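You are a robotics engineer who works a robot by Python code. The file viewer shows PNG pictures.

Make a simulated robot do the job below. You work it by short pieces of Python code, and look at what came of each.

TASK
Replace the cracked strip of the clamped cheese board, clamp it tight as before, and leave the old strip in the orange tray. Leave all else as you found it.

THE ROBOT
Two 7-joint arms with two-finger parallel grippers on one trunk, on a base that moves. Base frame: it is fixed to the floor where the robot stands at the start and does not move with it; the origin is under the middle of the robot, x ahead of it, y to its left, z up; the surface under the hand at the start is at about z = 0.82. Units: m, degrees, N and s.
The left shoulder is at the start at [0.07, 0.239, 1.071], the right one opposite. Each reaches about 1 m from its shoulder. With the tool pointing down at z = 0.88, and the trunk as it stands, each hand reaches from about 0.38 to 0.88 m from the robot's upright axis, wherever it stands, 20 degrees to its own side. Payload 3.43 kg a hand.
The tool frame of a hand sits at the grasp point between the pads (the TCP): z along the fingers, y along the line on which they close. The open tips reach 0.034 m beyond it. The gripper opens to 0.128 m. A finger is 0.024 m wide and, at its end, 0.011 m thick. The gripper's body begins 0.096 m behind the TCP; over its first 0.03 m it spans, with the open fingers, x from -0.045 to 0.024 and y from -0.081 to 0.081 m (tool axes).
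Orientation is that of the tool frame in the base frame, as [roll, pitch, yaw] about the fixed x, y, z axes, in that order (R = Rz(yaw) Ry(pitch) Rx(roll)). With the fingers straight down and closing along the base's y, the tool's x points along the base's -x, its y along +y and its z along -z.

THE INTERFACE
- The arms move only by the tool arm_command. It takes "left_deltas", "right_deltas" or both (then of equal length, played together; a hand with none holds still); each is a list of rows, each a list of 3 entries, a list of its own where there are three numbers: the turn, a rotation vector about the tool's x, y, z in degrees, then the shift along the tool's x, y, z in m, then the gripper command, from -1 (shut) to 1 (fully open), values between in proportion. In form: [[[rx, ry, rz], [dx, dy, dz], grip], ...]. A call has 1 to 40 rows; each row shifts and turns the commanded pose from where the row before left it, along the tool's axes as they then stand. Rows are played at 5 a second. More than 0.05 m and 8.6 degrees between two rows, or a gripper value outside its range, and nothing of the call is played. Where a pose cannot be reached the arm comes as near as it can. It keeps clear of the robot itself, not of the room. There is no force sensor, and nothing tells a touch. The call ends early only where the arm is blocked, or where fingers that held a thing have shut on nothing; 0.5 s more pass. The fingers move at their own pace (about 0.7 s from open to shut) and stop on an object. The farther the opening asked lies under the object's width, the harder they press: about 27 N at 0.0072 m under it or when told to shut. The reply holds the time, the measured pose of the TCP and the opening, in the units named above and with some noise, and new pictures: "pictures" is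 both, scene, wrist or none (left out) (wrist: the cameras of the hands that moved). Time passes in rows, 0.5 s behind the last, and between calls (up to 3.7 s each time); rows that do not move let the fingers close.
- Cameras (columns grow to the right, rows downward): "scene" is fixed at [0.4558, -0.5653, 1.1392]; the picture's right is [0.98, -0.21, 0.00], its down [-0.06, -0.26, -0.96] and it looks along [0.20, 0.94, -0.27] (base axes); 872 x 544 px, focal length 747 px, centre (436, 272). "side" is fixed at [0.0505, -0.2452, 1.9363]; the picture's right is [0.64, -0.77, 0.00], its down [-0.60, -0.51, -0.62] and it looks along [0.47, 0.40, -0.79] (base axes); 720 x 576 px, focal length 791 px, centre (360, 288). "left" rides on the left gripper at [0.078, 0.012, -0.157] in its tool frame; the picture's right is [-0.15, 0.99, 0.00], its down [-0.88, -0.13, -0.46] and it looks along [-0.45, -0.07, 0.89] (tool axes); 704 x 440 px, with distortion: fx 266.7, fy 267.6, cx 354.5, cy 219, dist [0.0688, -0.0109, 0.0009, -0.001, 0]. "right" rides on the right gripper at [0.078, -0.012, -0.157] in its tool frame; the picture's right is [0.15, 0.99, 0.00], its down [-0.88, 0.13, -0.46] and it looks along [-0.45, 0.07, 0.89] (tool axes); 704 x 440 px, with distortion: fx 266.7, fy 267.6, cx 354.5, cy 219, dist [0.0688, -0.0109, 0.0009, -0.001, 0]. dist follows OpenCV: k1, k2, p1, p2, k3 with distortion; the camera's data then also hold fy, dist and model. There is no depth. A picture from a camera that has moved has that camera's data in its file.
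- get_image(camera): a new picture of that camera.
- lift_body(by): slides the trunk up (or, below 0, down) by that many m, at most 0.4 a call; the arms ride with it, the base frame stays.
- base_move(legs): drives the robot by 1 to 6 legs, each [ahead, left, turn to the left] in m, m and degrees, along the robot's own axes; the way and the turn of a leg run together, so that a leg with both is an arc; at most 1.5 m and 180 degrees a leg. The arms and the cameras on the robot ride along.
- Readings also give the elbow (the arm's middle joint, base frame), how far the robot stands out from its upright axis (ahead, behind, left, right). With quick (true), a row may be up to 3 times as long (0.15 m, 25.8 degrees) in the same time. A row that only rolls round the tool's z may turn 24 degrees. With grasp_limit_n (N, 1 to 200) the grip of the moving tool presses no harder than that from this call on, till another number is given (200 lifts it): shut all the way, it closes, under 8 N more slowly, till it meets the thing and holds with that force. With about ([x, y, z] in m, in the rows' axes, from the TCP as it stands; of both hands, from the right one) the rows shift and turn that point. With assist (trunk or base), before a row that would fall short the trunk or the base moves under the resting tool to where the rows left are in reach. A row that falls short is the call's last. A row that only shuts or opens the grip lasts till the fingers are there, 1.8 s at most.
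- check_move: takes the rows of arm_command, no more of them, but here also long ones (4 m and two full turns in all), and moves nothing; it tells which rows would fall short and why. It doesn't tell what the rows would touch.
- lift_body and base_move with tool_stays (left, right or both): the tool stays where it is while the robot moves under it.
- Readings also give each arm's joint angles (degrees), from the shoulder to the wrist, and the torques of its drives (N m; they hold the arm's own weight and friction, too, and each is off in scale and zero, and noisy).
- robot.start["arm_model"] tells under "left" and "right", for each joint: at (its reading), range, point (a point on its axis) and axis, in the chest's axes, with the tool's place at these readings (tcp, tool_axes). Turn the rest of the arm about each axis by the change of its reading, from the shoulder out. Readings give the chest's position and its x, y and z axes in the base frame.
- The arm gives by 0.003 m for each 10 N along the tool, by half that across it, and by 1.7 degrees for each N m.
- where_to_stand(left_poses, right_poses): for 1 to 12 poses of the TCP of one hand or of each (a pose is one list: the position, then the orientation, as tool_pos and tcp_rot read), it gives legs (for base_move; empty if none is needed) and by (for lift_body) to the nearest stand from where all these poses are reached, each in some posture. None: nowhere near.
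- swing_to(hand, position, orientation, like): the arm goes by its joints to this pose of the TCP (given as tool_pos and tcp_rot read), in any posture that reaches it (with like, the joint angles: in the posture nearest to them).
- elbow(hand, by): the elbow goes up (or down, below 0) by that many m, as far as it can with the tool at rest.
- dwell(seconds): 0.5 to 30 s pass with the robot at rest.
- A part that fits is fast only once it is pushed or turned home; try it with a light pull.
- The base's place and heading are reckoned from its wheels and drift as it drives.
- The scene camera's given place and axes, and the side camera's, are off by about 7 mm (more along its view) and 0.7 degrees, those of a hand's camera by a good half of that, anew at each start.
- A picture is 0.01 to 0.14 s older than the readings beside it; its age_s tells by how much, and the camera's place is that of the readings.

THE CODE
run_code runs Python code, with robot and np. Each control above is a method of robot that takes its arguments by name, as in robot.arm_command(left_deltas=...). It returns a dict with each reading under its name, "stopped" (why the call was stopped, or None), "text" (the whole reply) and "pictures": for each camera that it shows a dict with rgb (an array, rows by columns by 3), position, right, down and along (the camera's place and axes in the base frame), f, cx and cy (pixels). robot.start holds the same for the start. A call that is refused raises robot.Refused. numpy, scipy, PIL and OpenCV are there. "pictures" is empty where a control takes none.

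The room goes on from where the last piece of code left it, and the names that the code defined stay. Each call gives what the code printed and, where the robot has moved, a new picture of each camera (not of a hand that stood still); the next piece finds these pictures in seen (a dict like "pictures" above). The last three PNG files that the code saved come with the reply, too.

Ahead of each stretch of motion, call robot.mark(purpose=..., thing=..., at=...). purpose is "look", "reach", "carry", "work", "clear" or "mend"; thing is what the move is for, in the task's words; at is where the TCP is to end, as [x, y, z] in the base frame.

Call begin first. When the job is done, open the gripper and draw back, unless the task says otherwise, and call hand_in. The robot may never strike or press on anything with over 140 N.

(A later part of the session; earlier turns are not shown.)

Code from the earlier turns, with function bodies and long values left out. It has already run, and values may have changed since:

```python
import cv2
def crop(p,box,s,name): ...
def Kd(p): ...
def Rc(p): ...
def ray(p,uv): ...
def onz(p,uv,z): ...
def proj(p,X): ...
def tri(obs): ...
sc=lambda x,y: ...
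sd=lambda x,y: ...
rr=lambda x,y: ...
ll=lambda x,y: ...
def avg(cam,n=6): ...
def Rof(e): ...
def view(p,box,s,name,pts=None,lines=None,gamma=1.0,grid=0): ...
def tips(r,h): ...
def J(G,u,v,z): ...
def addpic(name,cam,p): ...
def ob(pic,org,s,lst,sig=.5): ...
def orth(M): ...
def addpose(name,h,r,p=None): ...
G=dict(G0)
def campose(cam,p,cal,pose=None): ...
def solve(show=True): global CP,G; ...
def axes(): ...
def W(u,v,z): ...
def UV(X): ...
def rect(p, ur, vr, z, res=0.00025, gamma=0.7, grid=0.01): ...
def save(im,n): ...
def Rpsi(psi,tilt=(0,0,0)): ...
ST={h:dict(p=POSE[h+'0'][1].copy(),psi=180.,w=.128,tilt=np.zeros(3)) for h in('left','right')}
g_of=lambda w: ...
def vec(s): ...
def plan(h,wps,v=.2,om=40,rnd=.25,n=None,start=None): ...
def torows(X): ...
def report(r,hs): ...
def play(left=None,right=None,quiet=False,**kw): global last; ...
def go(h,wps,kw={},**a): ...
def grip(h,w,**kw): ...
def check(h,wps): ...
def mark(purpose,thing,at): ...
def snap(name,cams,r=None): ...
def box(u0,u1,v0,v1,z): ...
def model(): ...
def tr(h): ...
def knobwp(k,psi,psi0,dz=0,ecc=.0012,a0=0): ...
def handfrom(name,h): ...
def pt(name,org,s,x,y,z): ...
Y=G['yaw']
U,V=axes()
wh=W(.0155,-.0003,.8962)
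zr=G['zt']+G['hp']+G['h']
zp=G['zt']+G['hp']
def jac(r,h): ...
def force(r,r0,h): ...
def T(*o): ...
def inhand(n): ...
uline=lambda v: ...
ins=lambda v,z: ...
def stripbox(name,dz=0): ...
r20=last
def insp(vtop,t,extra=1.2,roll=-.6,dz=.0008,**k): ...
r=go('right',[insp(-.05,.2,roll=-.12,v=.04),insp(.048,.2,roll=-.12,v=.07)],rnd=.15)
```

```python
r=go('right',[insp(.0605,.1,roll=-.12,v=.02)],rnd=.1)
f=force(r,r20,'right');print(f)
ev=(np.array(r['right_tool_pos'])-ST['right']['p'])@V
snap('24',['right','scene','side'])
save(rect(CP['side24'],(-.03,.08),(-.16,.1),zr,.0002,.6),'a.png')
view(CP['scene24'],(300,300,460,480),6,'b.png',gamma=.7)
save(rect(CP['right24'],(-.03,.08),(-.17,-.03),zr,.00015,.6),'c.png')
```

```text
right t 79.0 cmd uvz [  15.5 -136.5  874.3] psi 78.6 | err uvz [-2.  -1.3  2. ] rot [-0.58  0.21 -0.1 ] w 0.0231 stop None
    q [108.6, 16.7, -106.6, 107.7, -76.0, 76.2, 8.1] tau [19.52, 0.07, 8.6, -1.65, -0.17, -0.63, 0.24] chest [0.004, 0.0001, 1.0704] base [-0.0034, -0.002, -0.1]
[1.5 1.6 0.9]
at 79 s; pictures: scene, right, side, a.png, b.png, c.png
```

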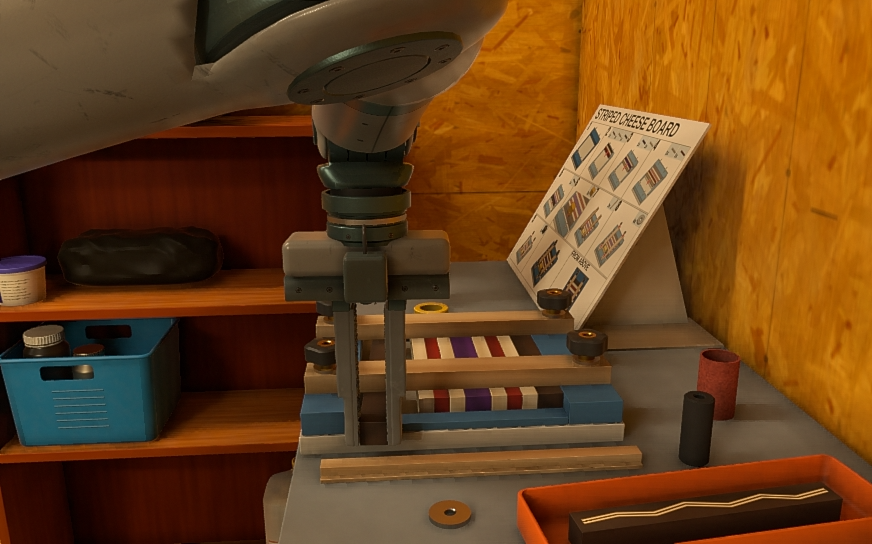

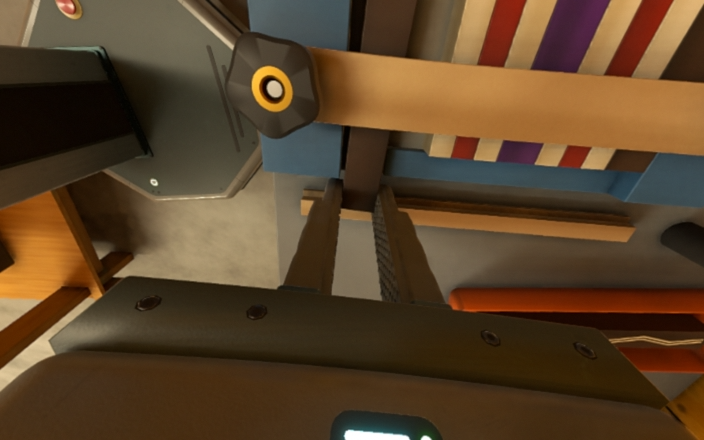

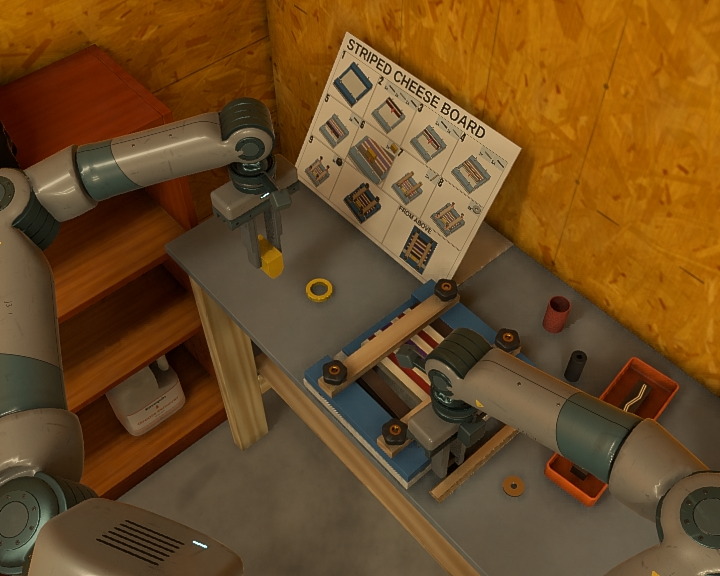

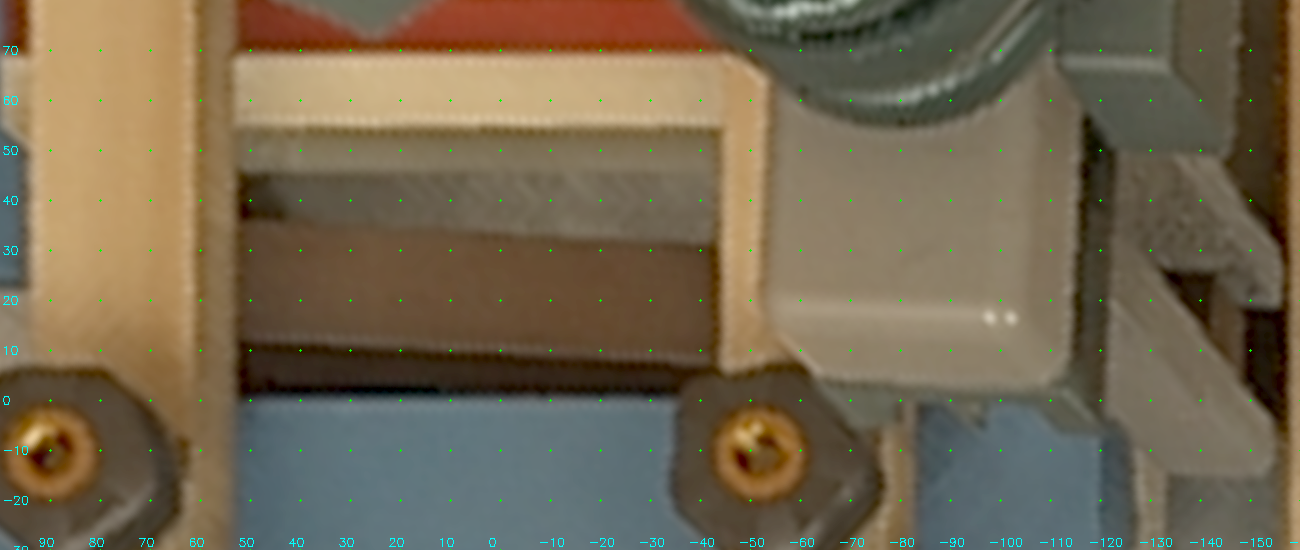

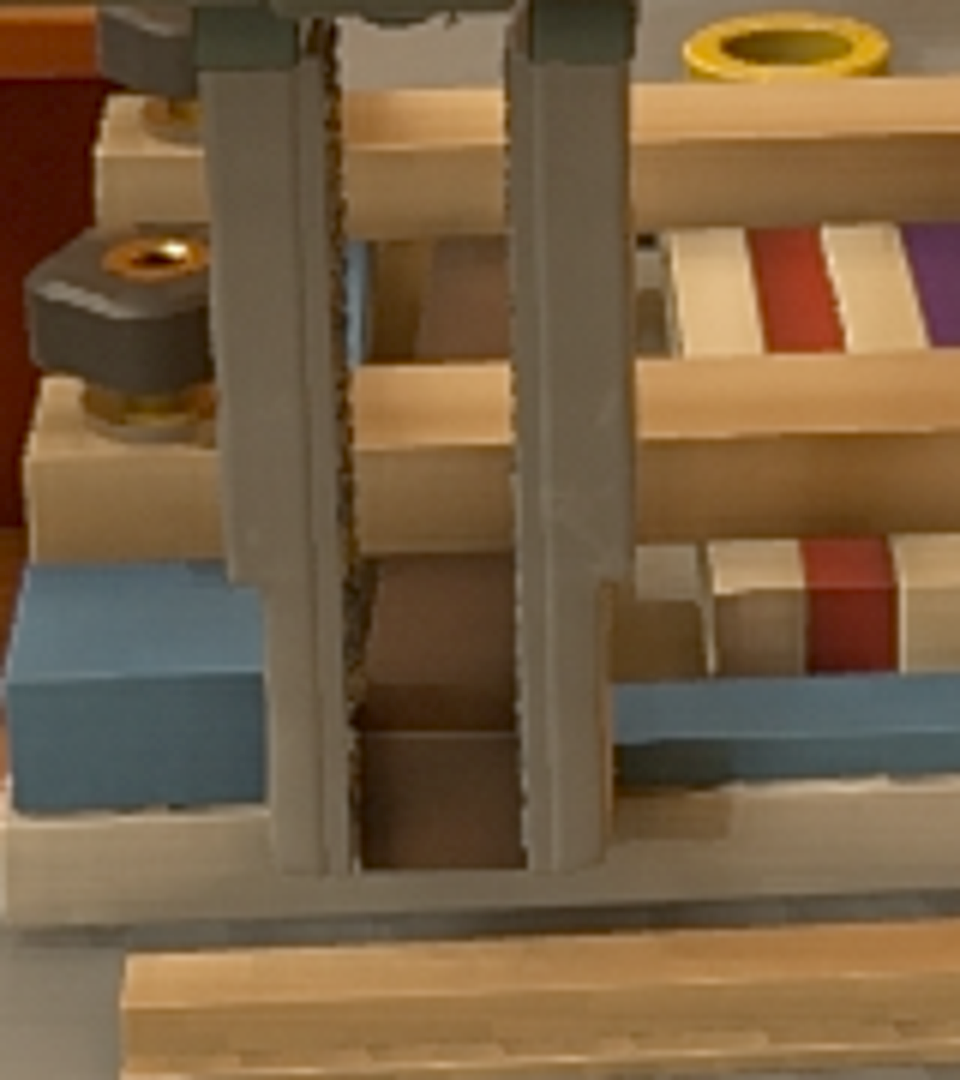

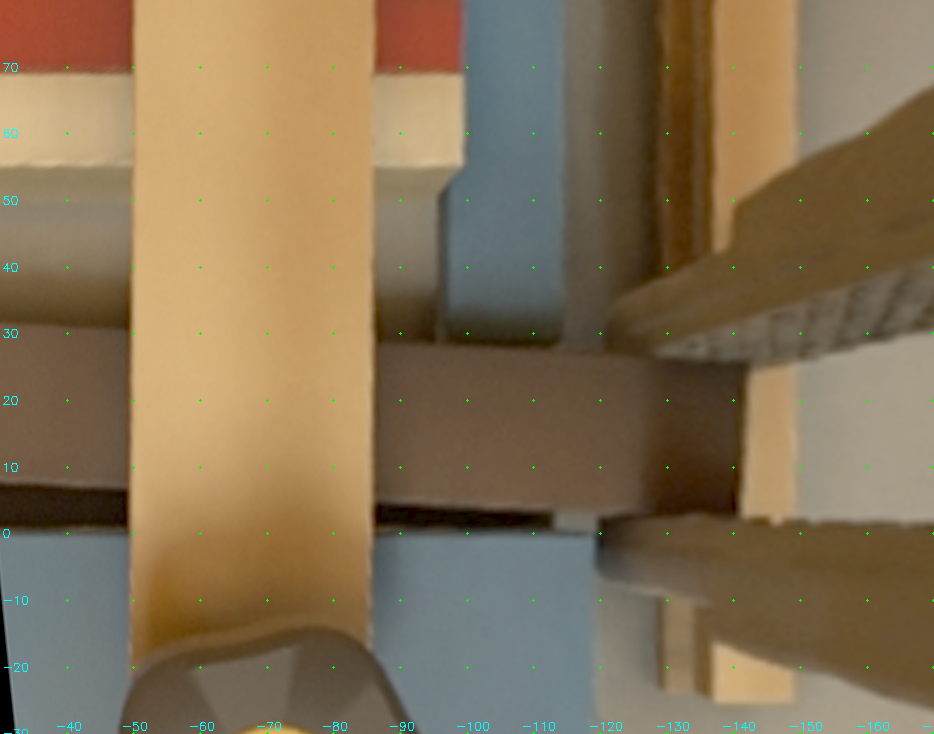

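```python
d1=W(.0195,-.0325,.8912)
mark('reach','new strip',d1)
p=UV(ST['right']['p'])
r=go('right',[dict(w=.038,t=.3),dict(t=.3),dict(p=W(p[0],p[1]-.001,.925),tilt=np.zeros(3),v=.1),dict(p=W(.021,-.1,.938),w=.005,v=.1),dict(p=W(.0195,-.0325,.932),w=0,v=.12),dict(p=d1+[0,0,.007],v=.07)],rnd=.12)
r_free=r
snap('25',['right','scene','side'])
save(rect(CP['right25'],(-.02,.08),(-.06,.13),zr,.00015,.55),'a.png')
save(rect(CP['side25'],(-.03,.08),(-.16,.1),zr,.0002,.6),'b.png')
```

```text
right t 82.9 cmd uvz [ 19.5 -32.5 898.2] psi 78.6 | err uvz [-1.9 -2.2  0.2] rot [-0.2   0.04 -0.1 ] w 0.0002 stop None
    q [108.4, 4.2, -103.3, 93.3, -72.1, 77.8, 6.5] tau [22.08, 3.8, 8.7, -2.25, 0.03, 0.15, 0.21] chest [0.0049, 0.0021, 1.0711] base [-0.0034, -0.002, -0.1]
at 83 s; pictures: scene, right, side, a.png, b.png
```

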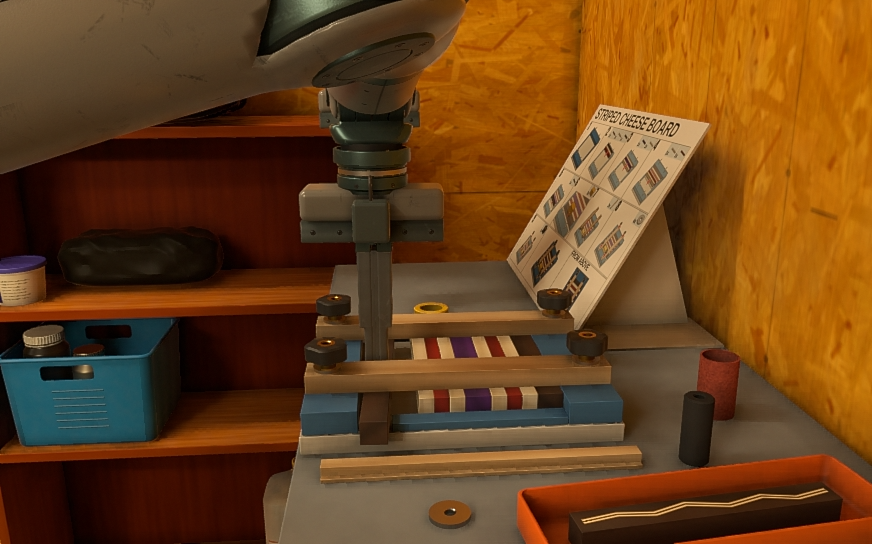

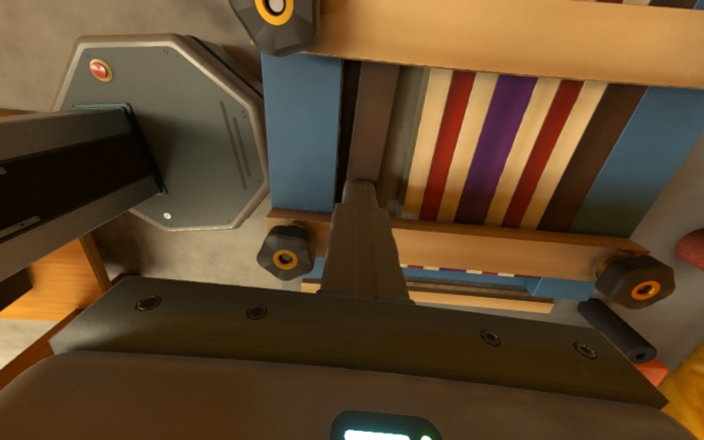

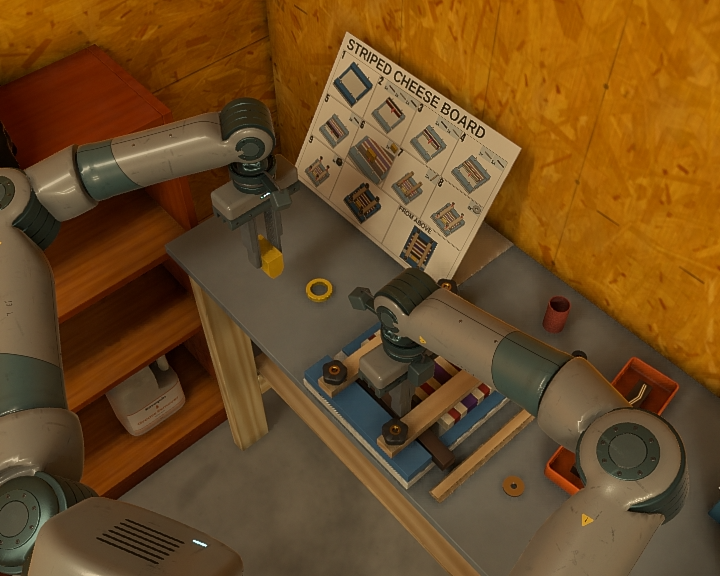

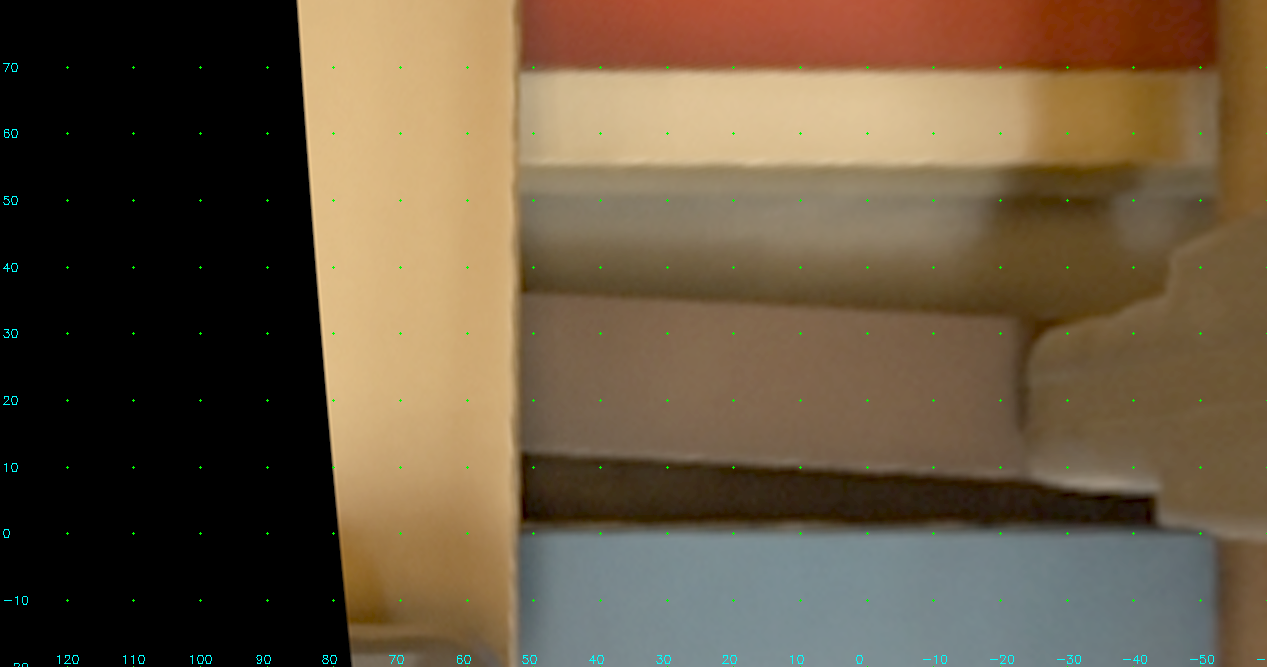

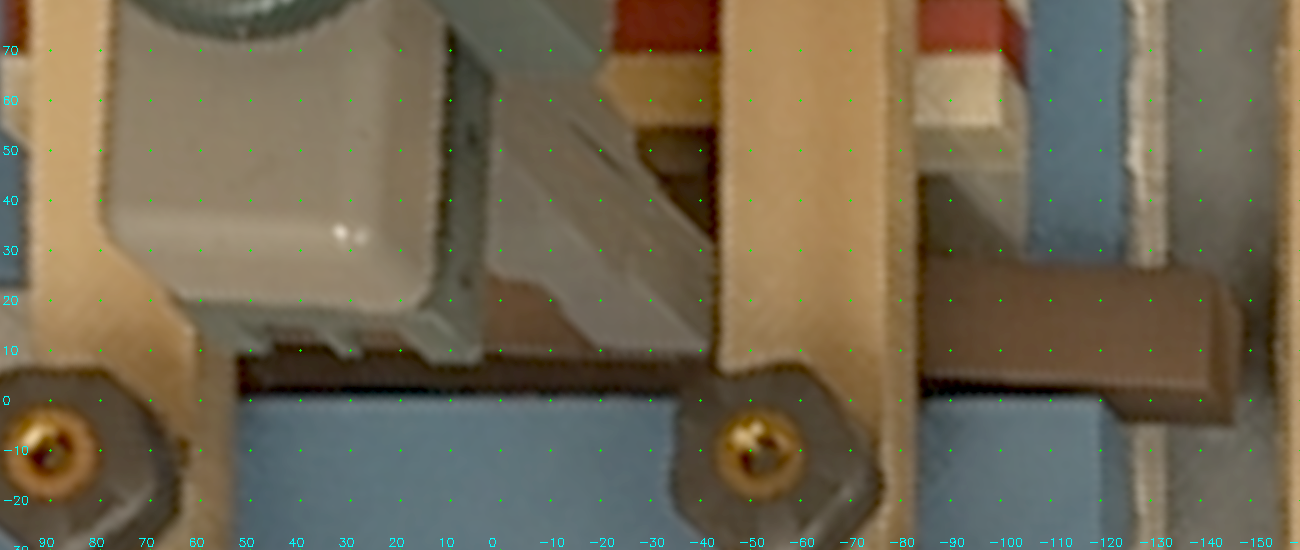

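```python
d2=W(.0219,.0105,.8908)
mark('work','new strip',d2)
r=go('right',[dict(p=W(.0195,-.0325,.8908),v=.02),dict(t=.25),dict(p=d2,v=.03)],rnd=.1)
print(force(r,r_free,'right'))
snap('26',['right','scene','side'])
save(rect(CP['right26'],(-.02,.08),(-.06,.13),zr,.00015,.55),'a.png')
save(rect(CP['side26'],(-.03,.08),(-.16,-.04),zr,.00015,.6),'b.png')
view(CP['scene26'],(320,300,480,450),5,'c.png',gamma=.7)
```

```text
right t 85.7 cmd uvz [ 21.9  10.5 890.8] psi 78.6 | err uvz [-1.7 -2.6  1.7] rot [-0.22 -0.06 -0.2 ] w 0.0002 stop None
    q [107.0, -1.2, -102.8, 86.0, -71.9, 78.8, 5.1] tau [18.26, 0.79, 6.57, -1.89, 0.03, -0.64, 0.11] chest [0.0042, 0.0012, 1.0713] base [-0.0034, -0.002, -0.1]
[-0.1  3.2 -8.6]
at 86 s; pictures: scene, right, side, a.png, b.png, c.png
```

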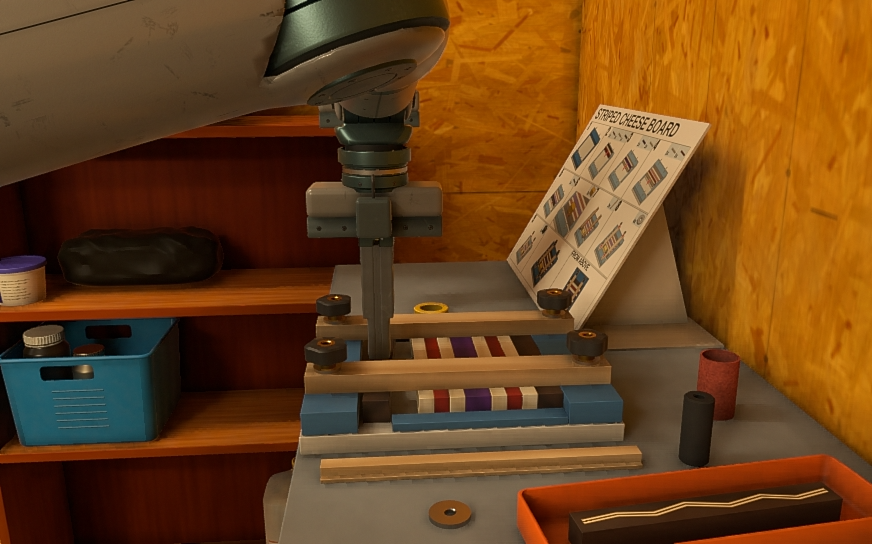

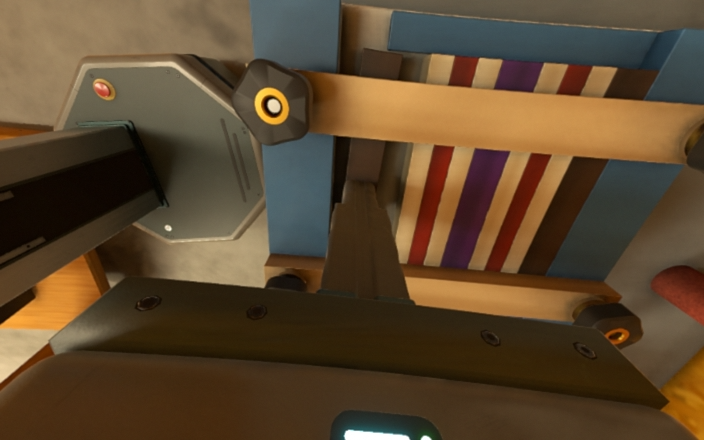

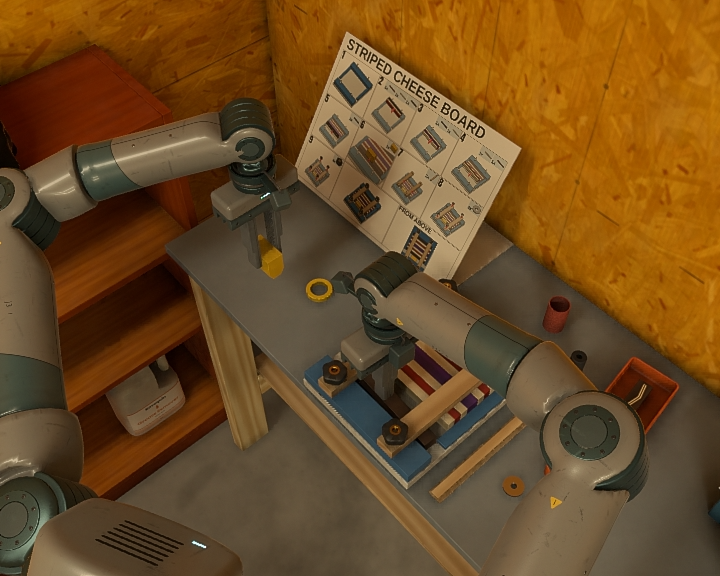

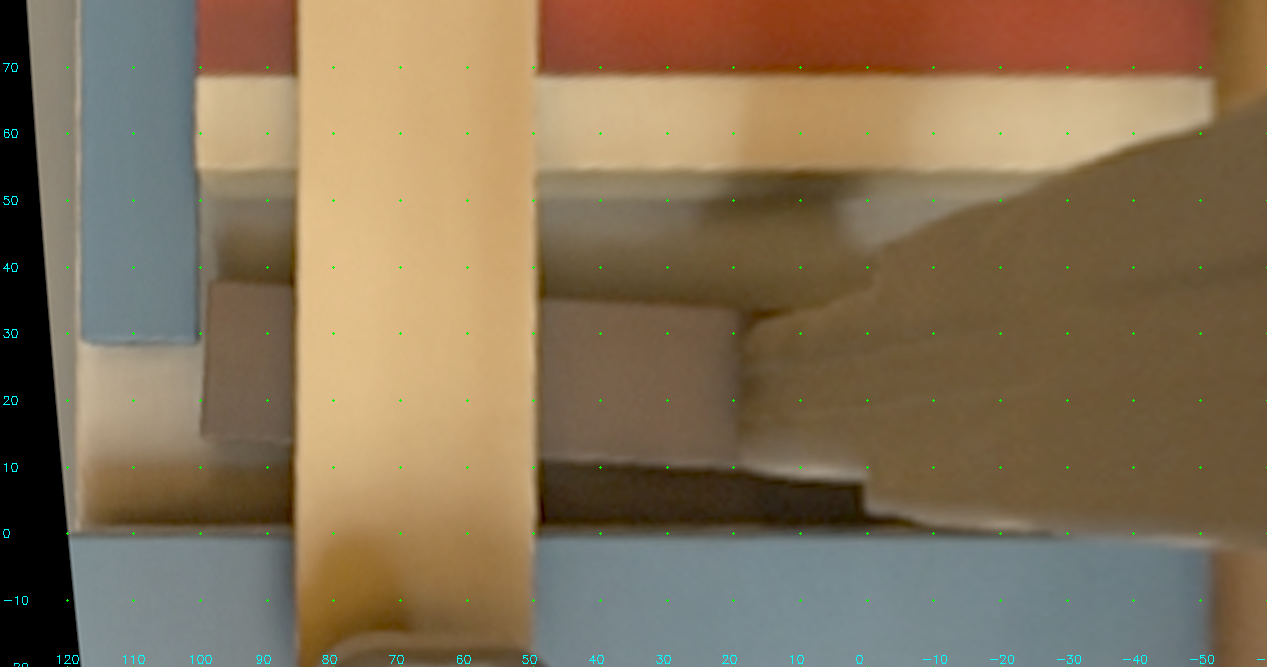

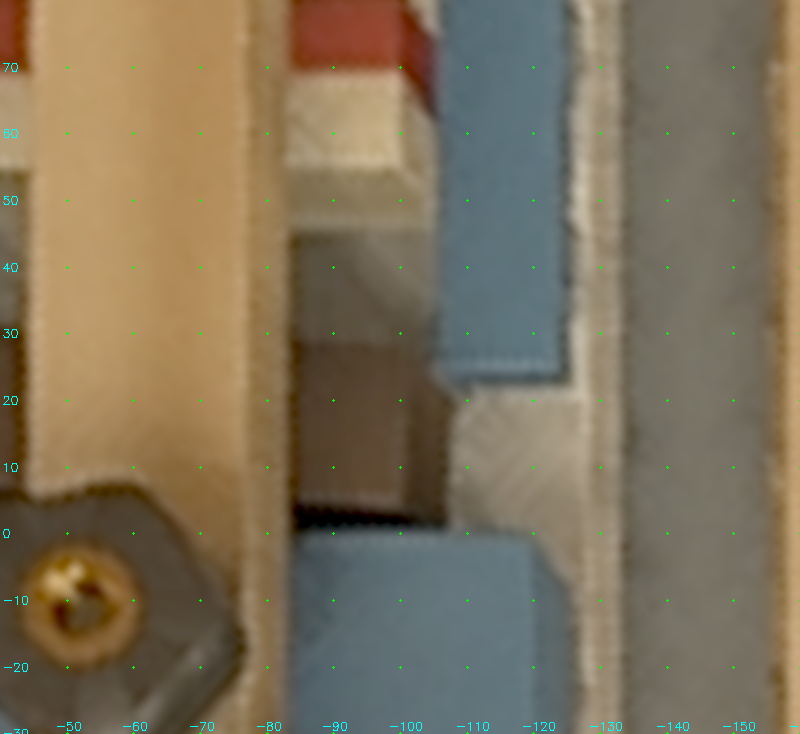

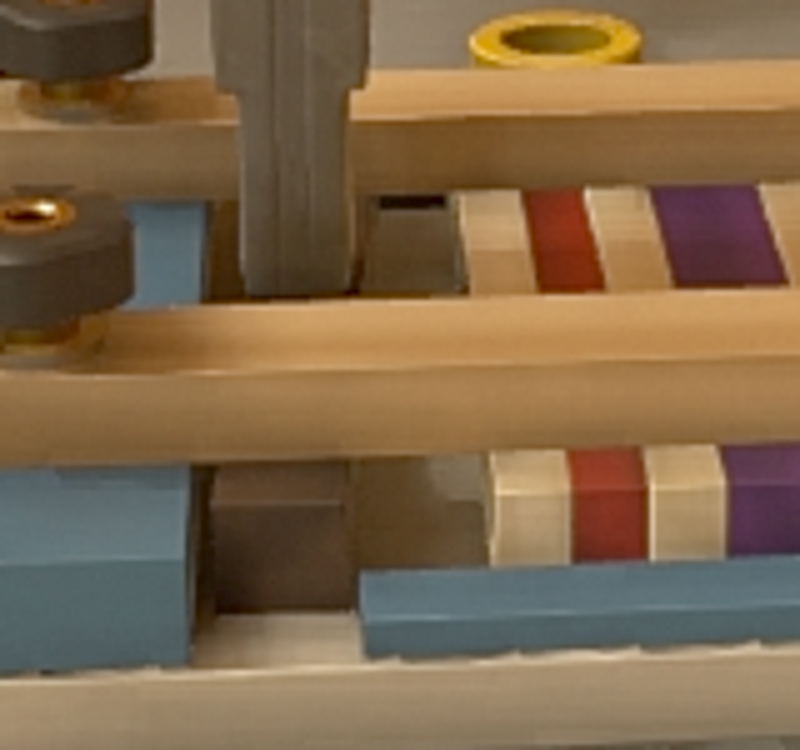

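```python
mark('work','new strip',W(.044,.0115,.8908))
r=go('right',[dict(p=W(.0222,.0128,.8908),v=.008),dict(p=W(.031,.0122,.8908),psi=Y+90,v=.014)],rnd=.1)
print(force(r,r_free,'right'))
snap('27',['right','scene','side'])
save(rect(CP['right27'],(-.02,.08),(-.06,.13),zr,.00015,.55),'a.png')
save(rect(CP['side27'],(-.03,.08),(-.16,-.04),zr,.00015,.6),'b.png')
view(CP['scene27'],(320,300,480,450),5,'c.png',gamma=.7)
```

```text
right t 87.2 cmd uvz [ 31.   12.2 890.8] psi 81.6 | err uvz [-2.7 -2.9  3. ] rot [ 0.06  0.4  -0.2 ] w 0.0002 stop None
    q [106.3, -1.3, -102.4, 84.3, -72.0, 79.3, 0.6] tau [19.87, 3.21, 7.01, -2.48, -1.04, -0.65, 0.06] chest [0.004, 0.0012, 1.0713] base [-0.0034, -0.002, -0.1]
[ 3.6  3.1 -6.6]
at 87 s; pictures: scene, right, side, a.png, b.png, c.png
```

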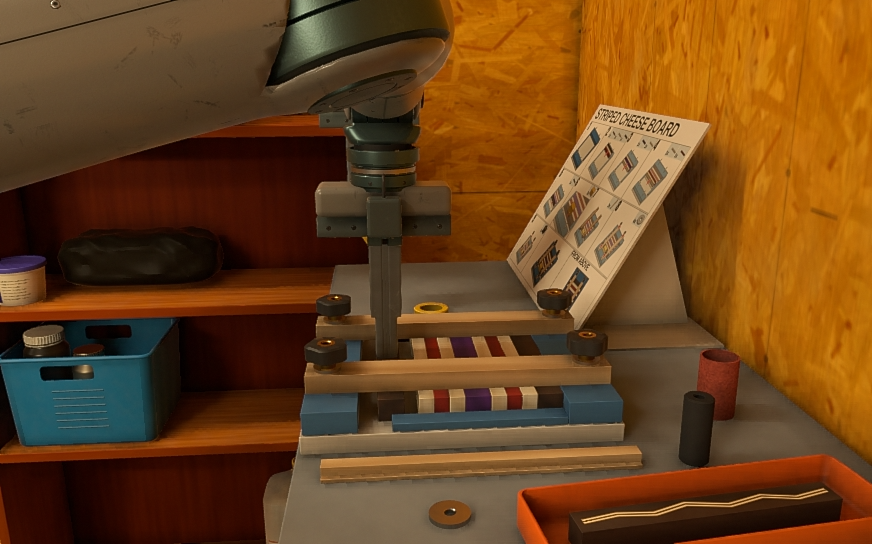

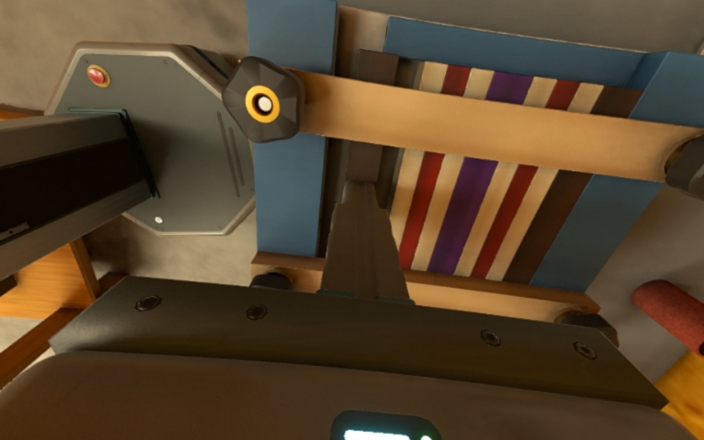

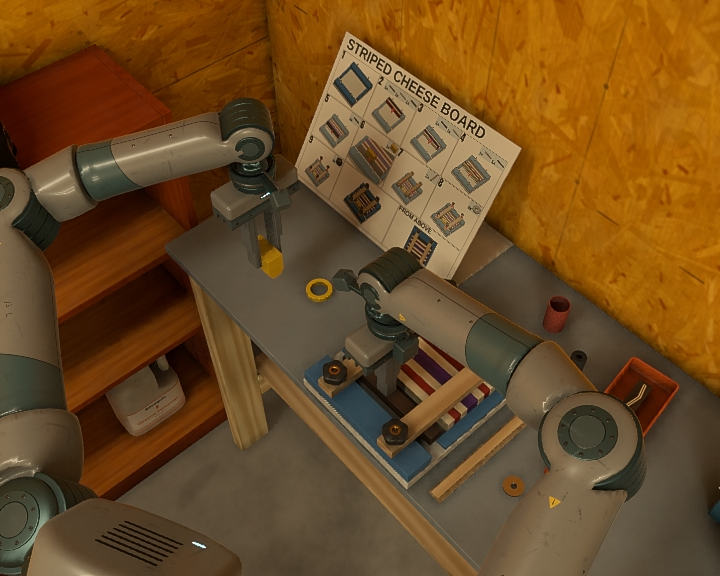

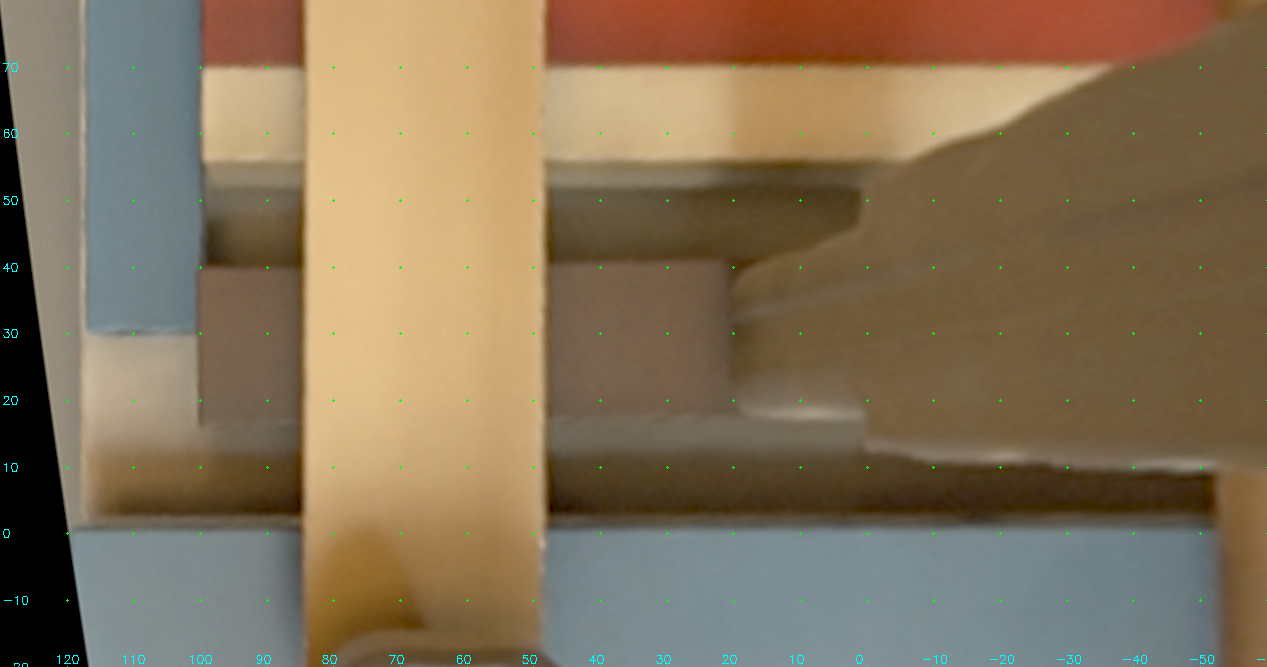

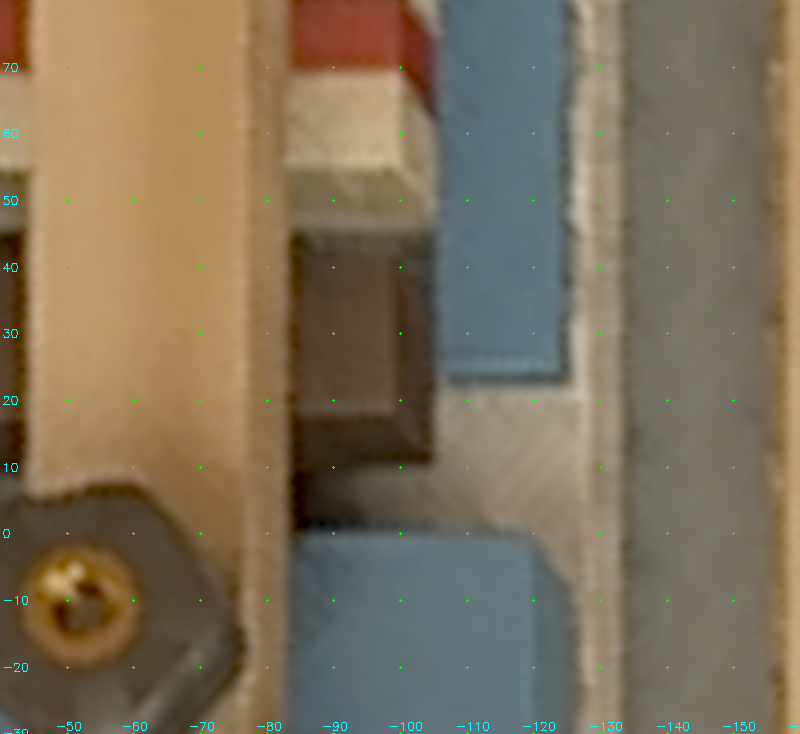

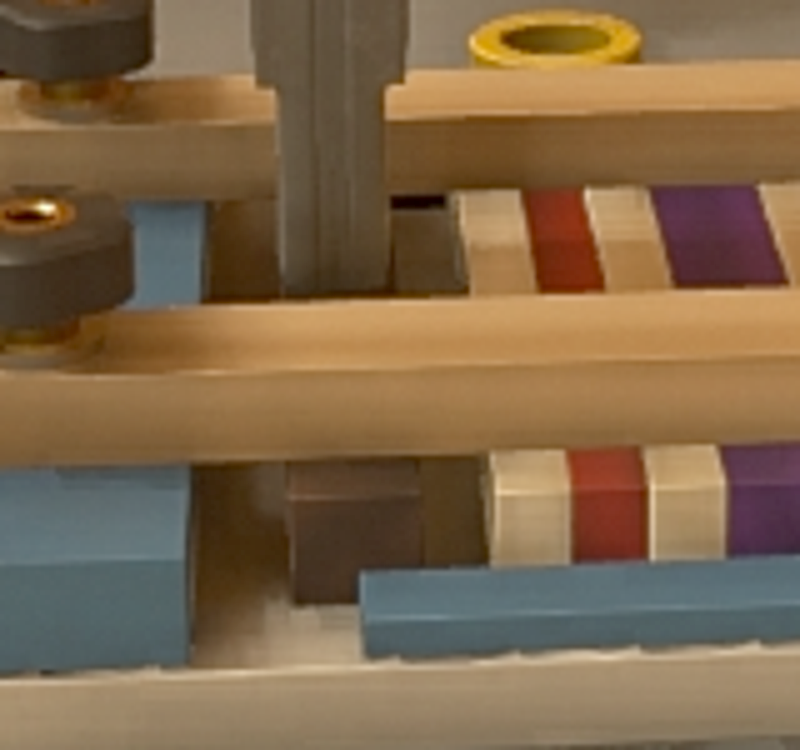

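```python
r=go('right',[dict(p=W(.0465,.0104,.8908),psi=Y+89.3,v=.018)],rnd=.1)
print(force(r,r_free,'right'))
snap('28',['right','scene','side'])
save(rect(CP['right28'],(-.02,.08),(-.06,.13),zr,.00015,.55),'a.png')
save(np.hstack([rect(CP[n],(-.02,.08),(-.14,-.06),zr,.00015,.6) for n in('side9','side28')]),'b.png')
view(CP['scene28'],(320,300,480,450),7,'c.png',gamma=.7)
```

```text
right t 88.8 cmd uvz [ 46.5  10.4 890.8] psi 80.9 | err uvz [-3.9 -0.6  3.4] rot [0.06 0.4  0.1 ] w 0.0002 stop None
    q [105.8, -1.4, -102.5, 81.6, -72.0, 80.0, -1.4] tau [20.37, 4.09, 5.55, -2.95, -1.33, 0.07, 0.15] chest [0.0039, 0.0016, 1.0713] base [-0.0034, -0.002, -0.1]
[ 4.7  0.3 -6.5]
at 89 s; pictures: scene, right, side, a.png, b.png, c.png
```

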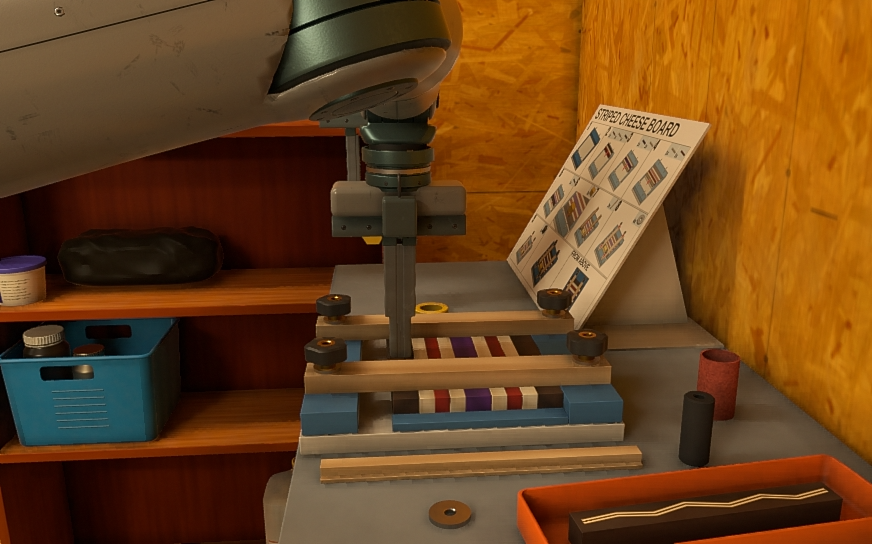

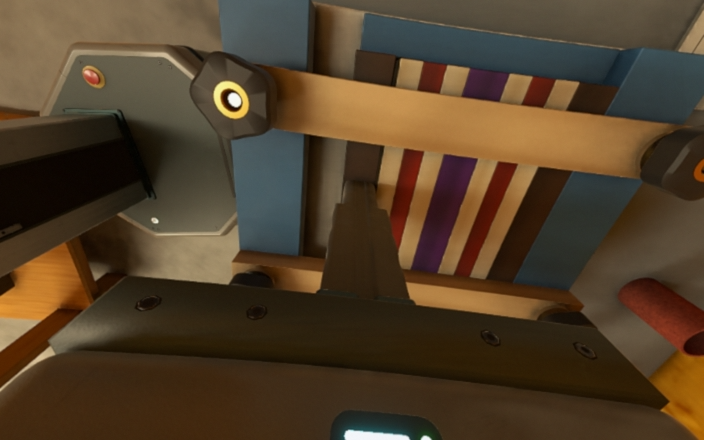

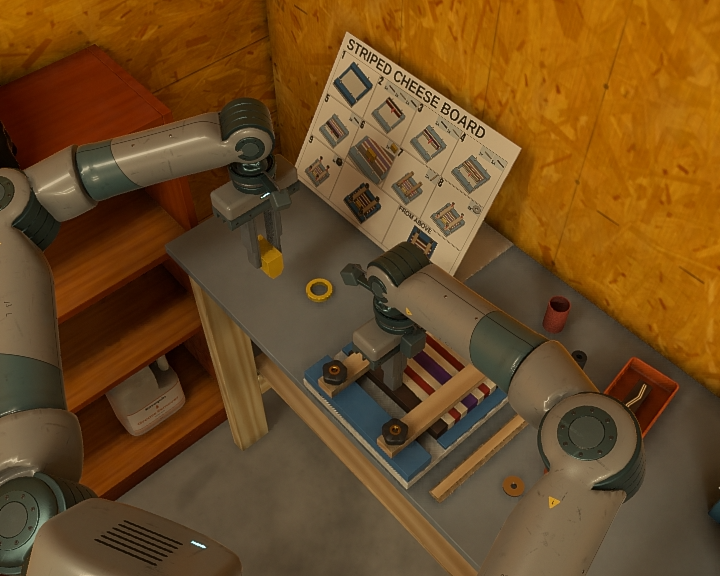

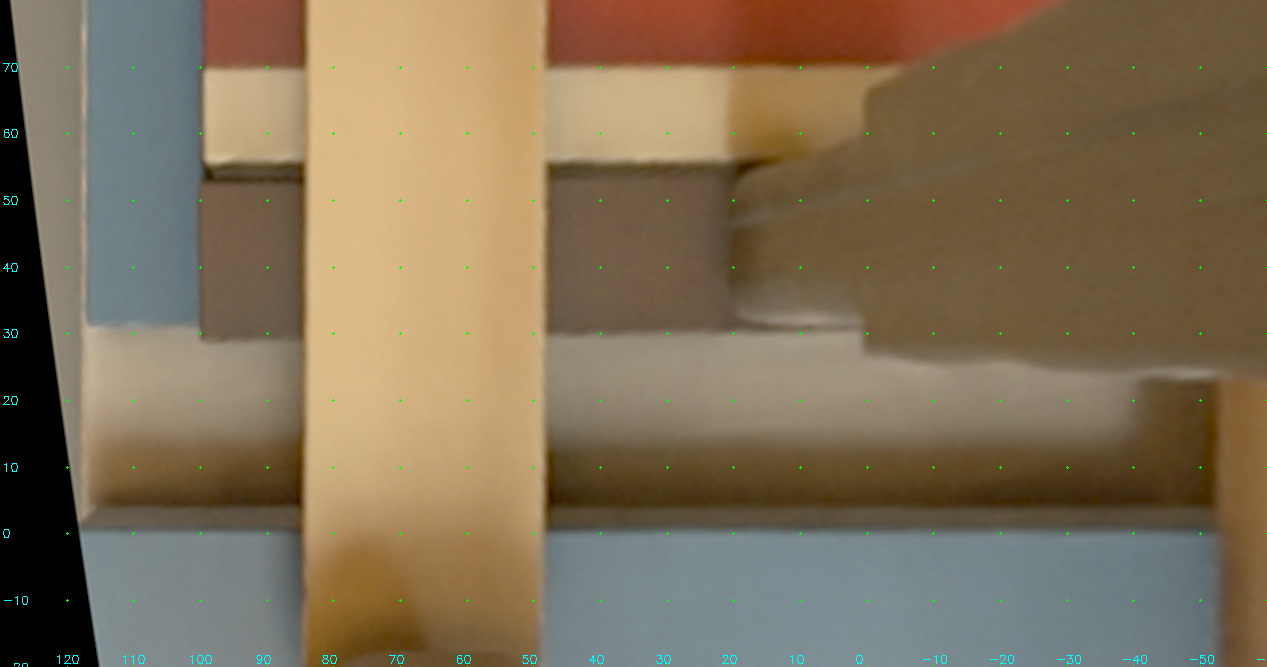

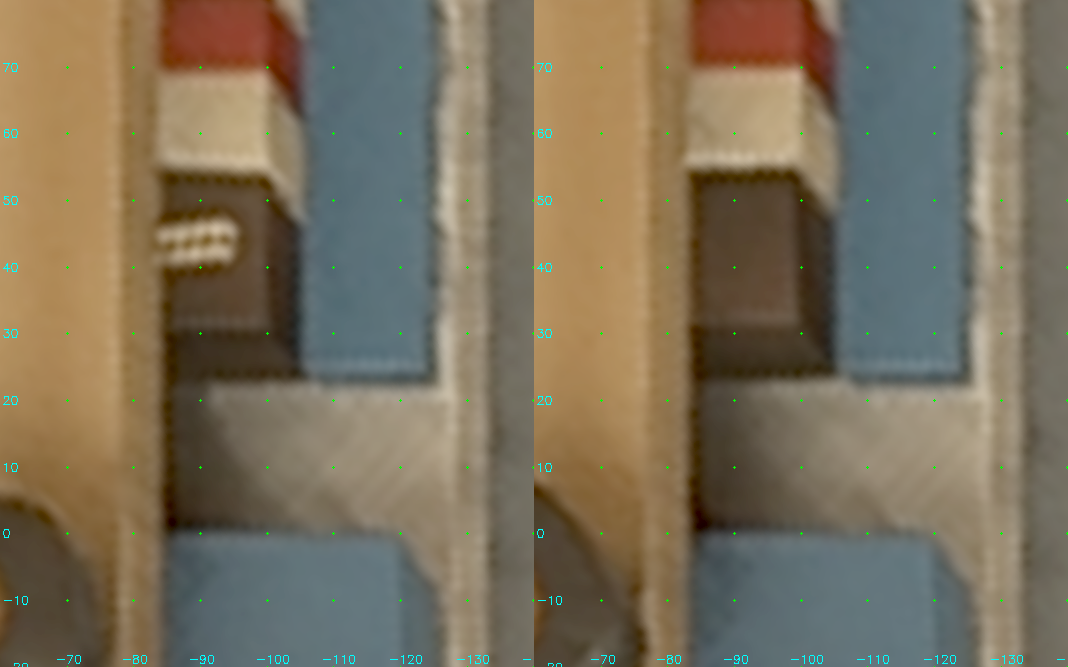

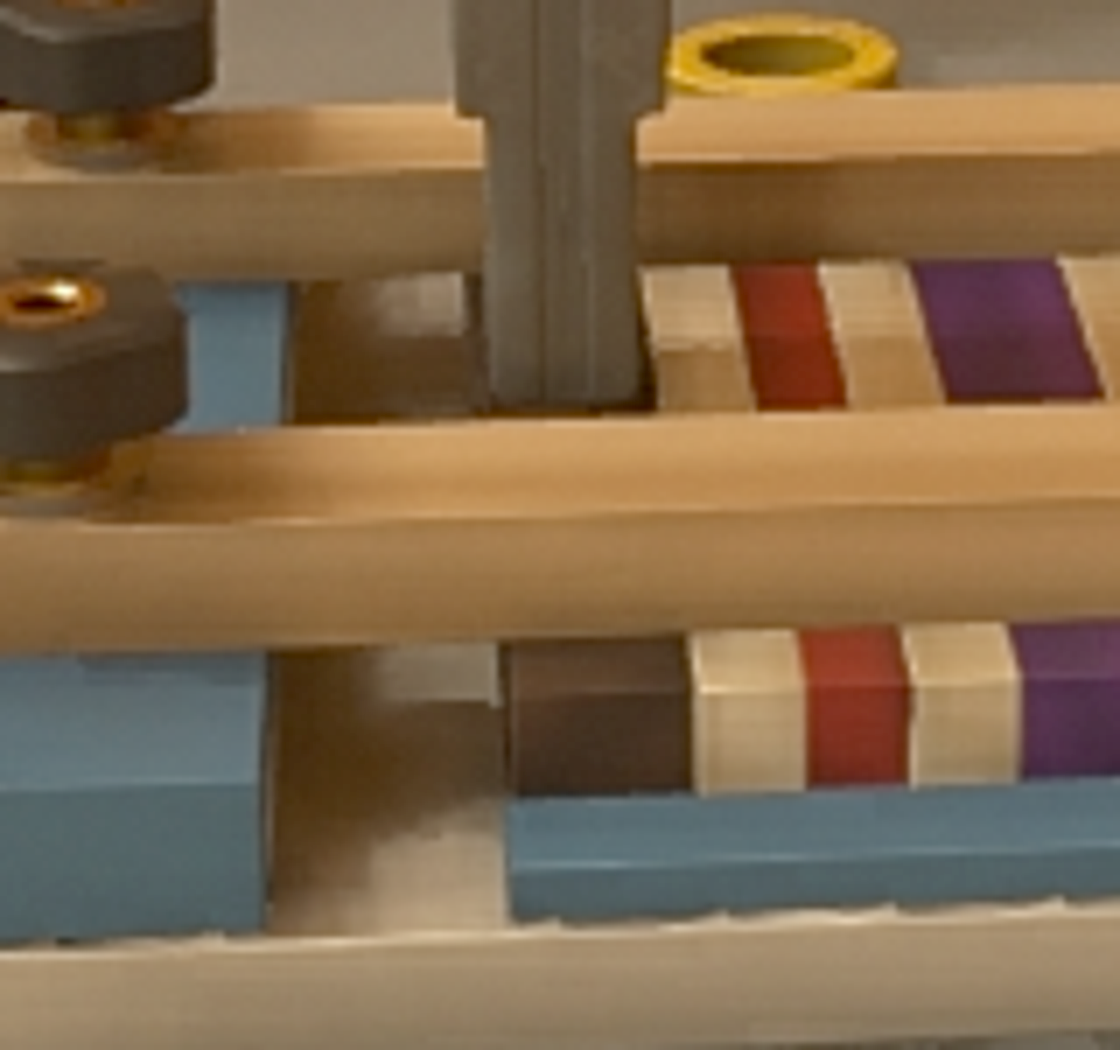

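```python
r=go('right',[dict(p=W(.0487,.0096,.8908),psi=Y+88.5,v=.008)],rnd=.1)
sb=W(0,-.26,.97)
mark('clear','new strip',sb)
go('right',[dict(p=W(.046,.0096,.945),v=.1)],rnd=.1)
mark('carry','wedge',wh)
XR=plan('right',[dict(p=W(.035,-.06,.965),psi=Y+105),dict(p=sb,psi=Y+180,w=.056)])
XL=plan('left',[dict(t=.5),dict(p=wh+[0,0,.065]),dict(p=wh+[0,0,.027],v=.08)])
r=play(left=XL,right=XR)
snap('29',['left','right','scene','side'])
save(rect(CP['left29'],(-.02,.1),(-.125,.06),zr,.00015,.55),'a.png')
save(np.vstack([rect(CP[n],(-.02,.1),(-.13,.13),zr,.0002,.6) for n in('side8','side29')]),'b.png')
view(CP['scene29'],(320,280,480,450),7,'c.png',gamma=.7)
```

```text
right t 89.5 cmd uvz [ 48.7   9.6 890.8] psi 80.1 | err uvz [-4.4 -0.6  3.2] rot [0.25 0.26 0.4 ] w 0.0002 stop None
    q [105.8, -1.3, -102.5, 81.4, -72.0, 79.9, -1.1] tau [19.78, 5.88, 4.37, -2.85, -1.73, 0.43, 0.2] chest [0.0034, 0.0019, 1.0704] base [-0.0034, -0.002, -0.1]
right t 90.7 cmd uvz [ 46.    9.6 945. ] psi 80.1 | err uvz [-0.7 -1.6 -1.3] rot [0.02 0.1  0.1 ] w 0.0002 stop None
    q [109.8, -1.1, -100.6, 79.9, -68.4, 83.2, -2.3] tau [23.3, 4.36, 8.88, -2.59, 0.24, 0.3, 0.12] chest [0.0045, 0.0027, 1.0708] base [-0.0034, -0.002, -0.1]
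left t 95.0 cmd uvz [ 15.5  -0.3 923.2] psi 261.6 | err uvz [-0.7 -0.9  1.8] rot [0.11 0.08 0.1 ] w 0.029 stop None
    q [105.2, 32.4, -95.5, 110.6, 102.7, -88.2, 159.0] tau [26.65, 0.49, 8.02, -1.01, -0.27, -0.05, 0.01] chest [0.0043, -0.0005, 1.0702] base [-0.0034, -0.002, -0.1]
right t 95.0 cmd uvz [  -0. -260.  970.] psi 171.6 | err uvz [ 1.4 -3.1 -0.8] rot [ 0.1  -0.01  0.1 ] w 0.0548 stop None
    q [107.5, 36.1, -89.2, 118.8, -72.5, 92.7, -88.3] tau [19.14, -1.66, 8.63, -2.28, 0.13, 0.22, 0.17] chest [0.0043, -0.0005, 1.0702] base [-0.0034, -0.002, -0.1]
at 95 s; pictures: scene, right, left, side, a.png, b.png, c.png
```

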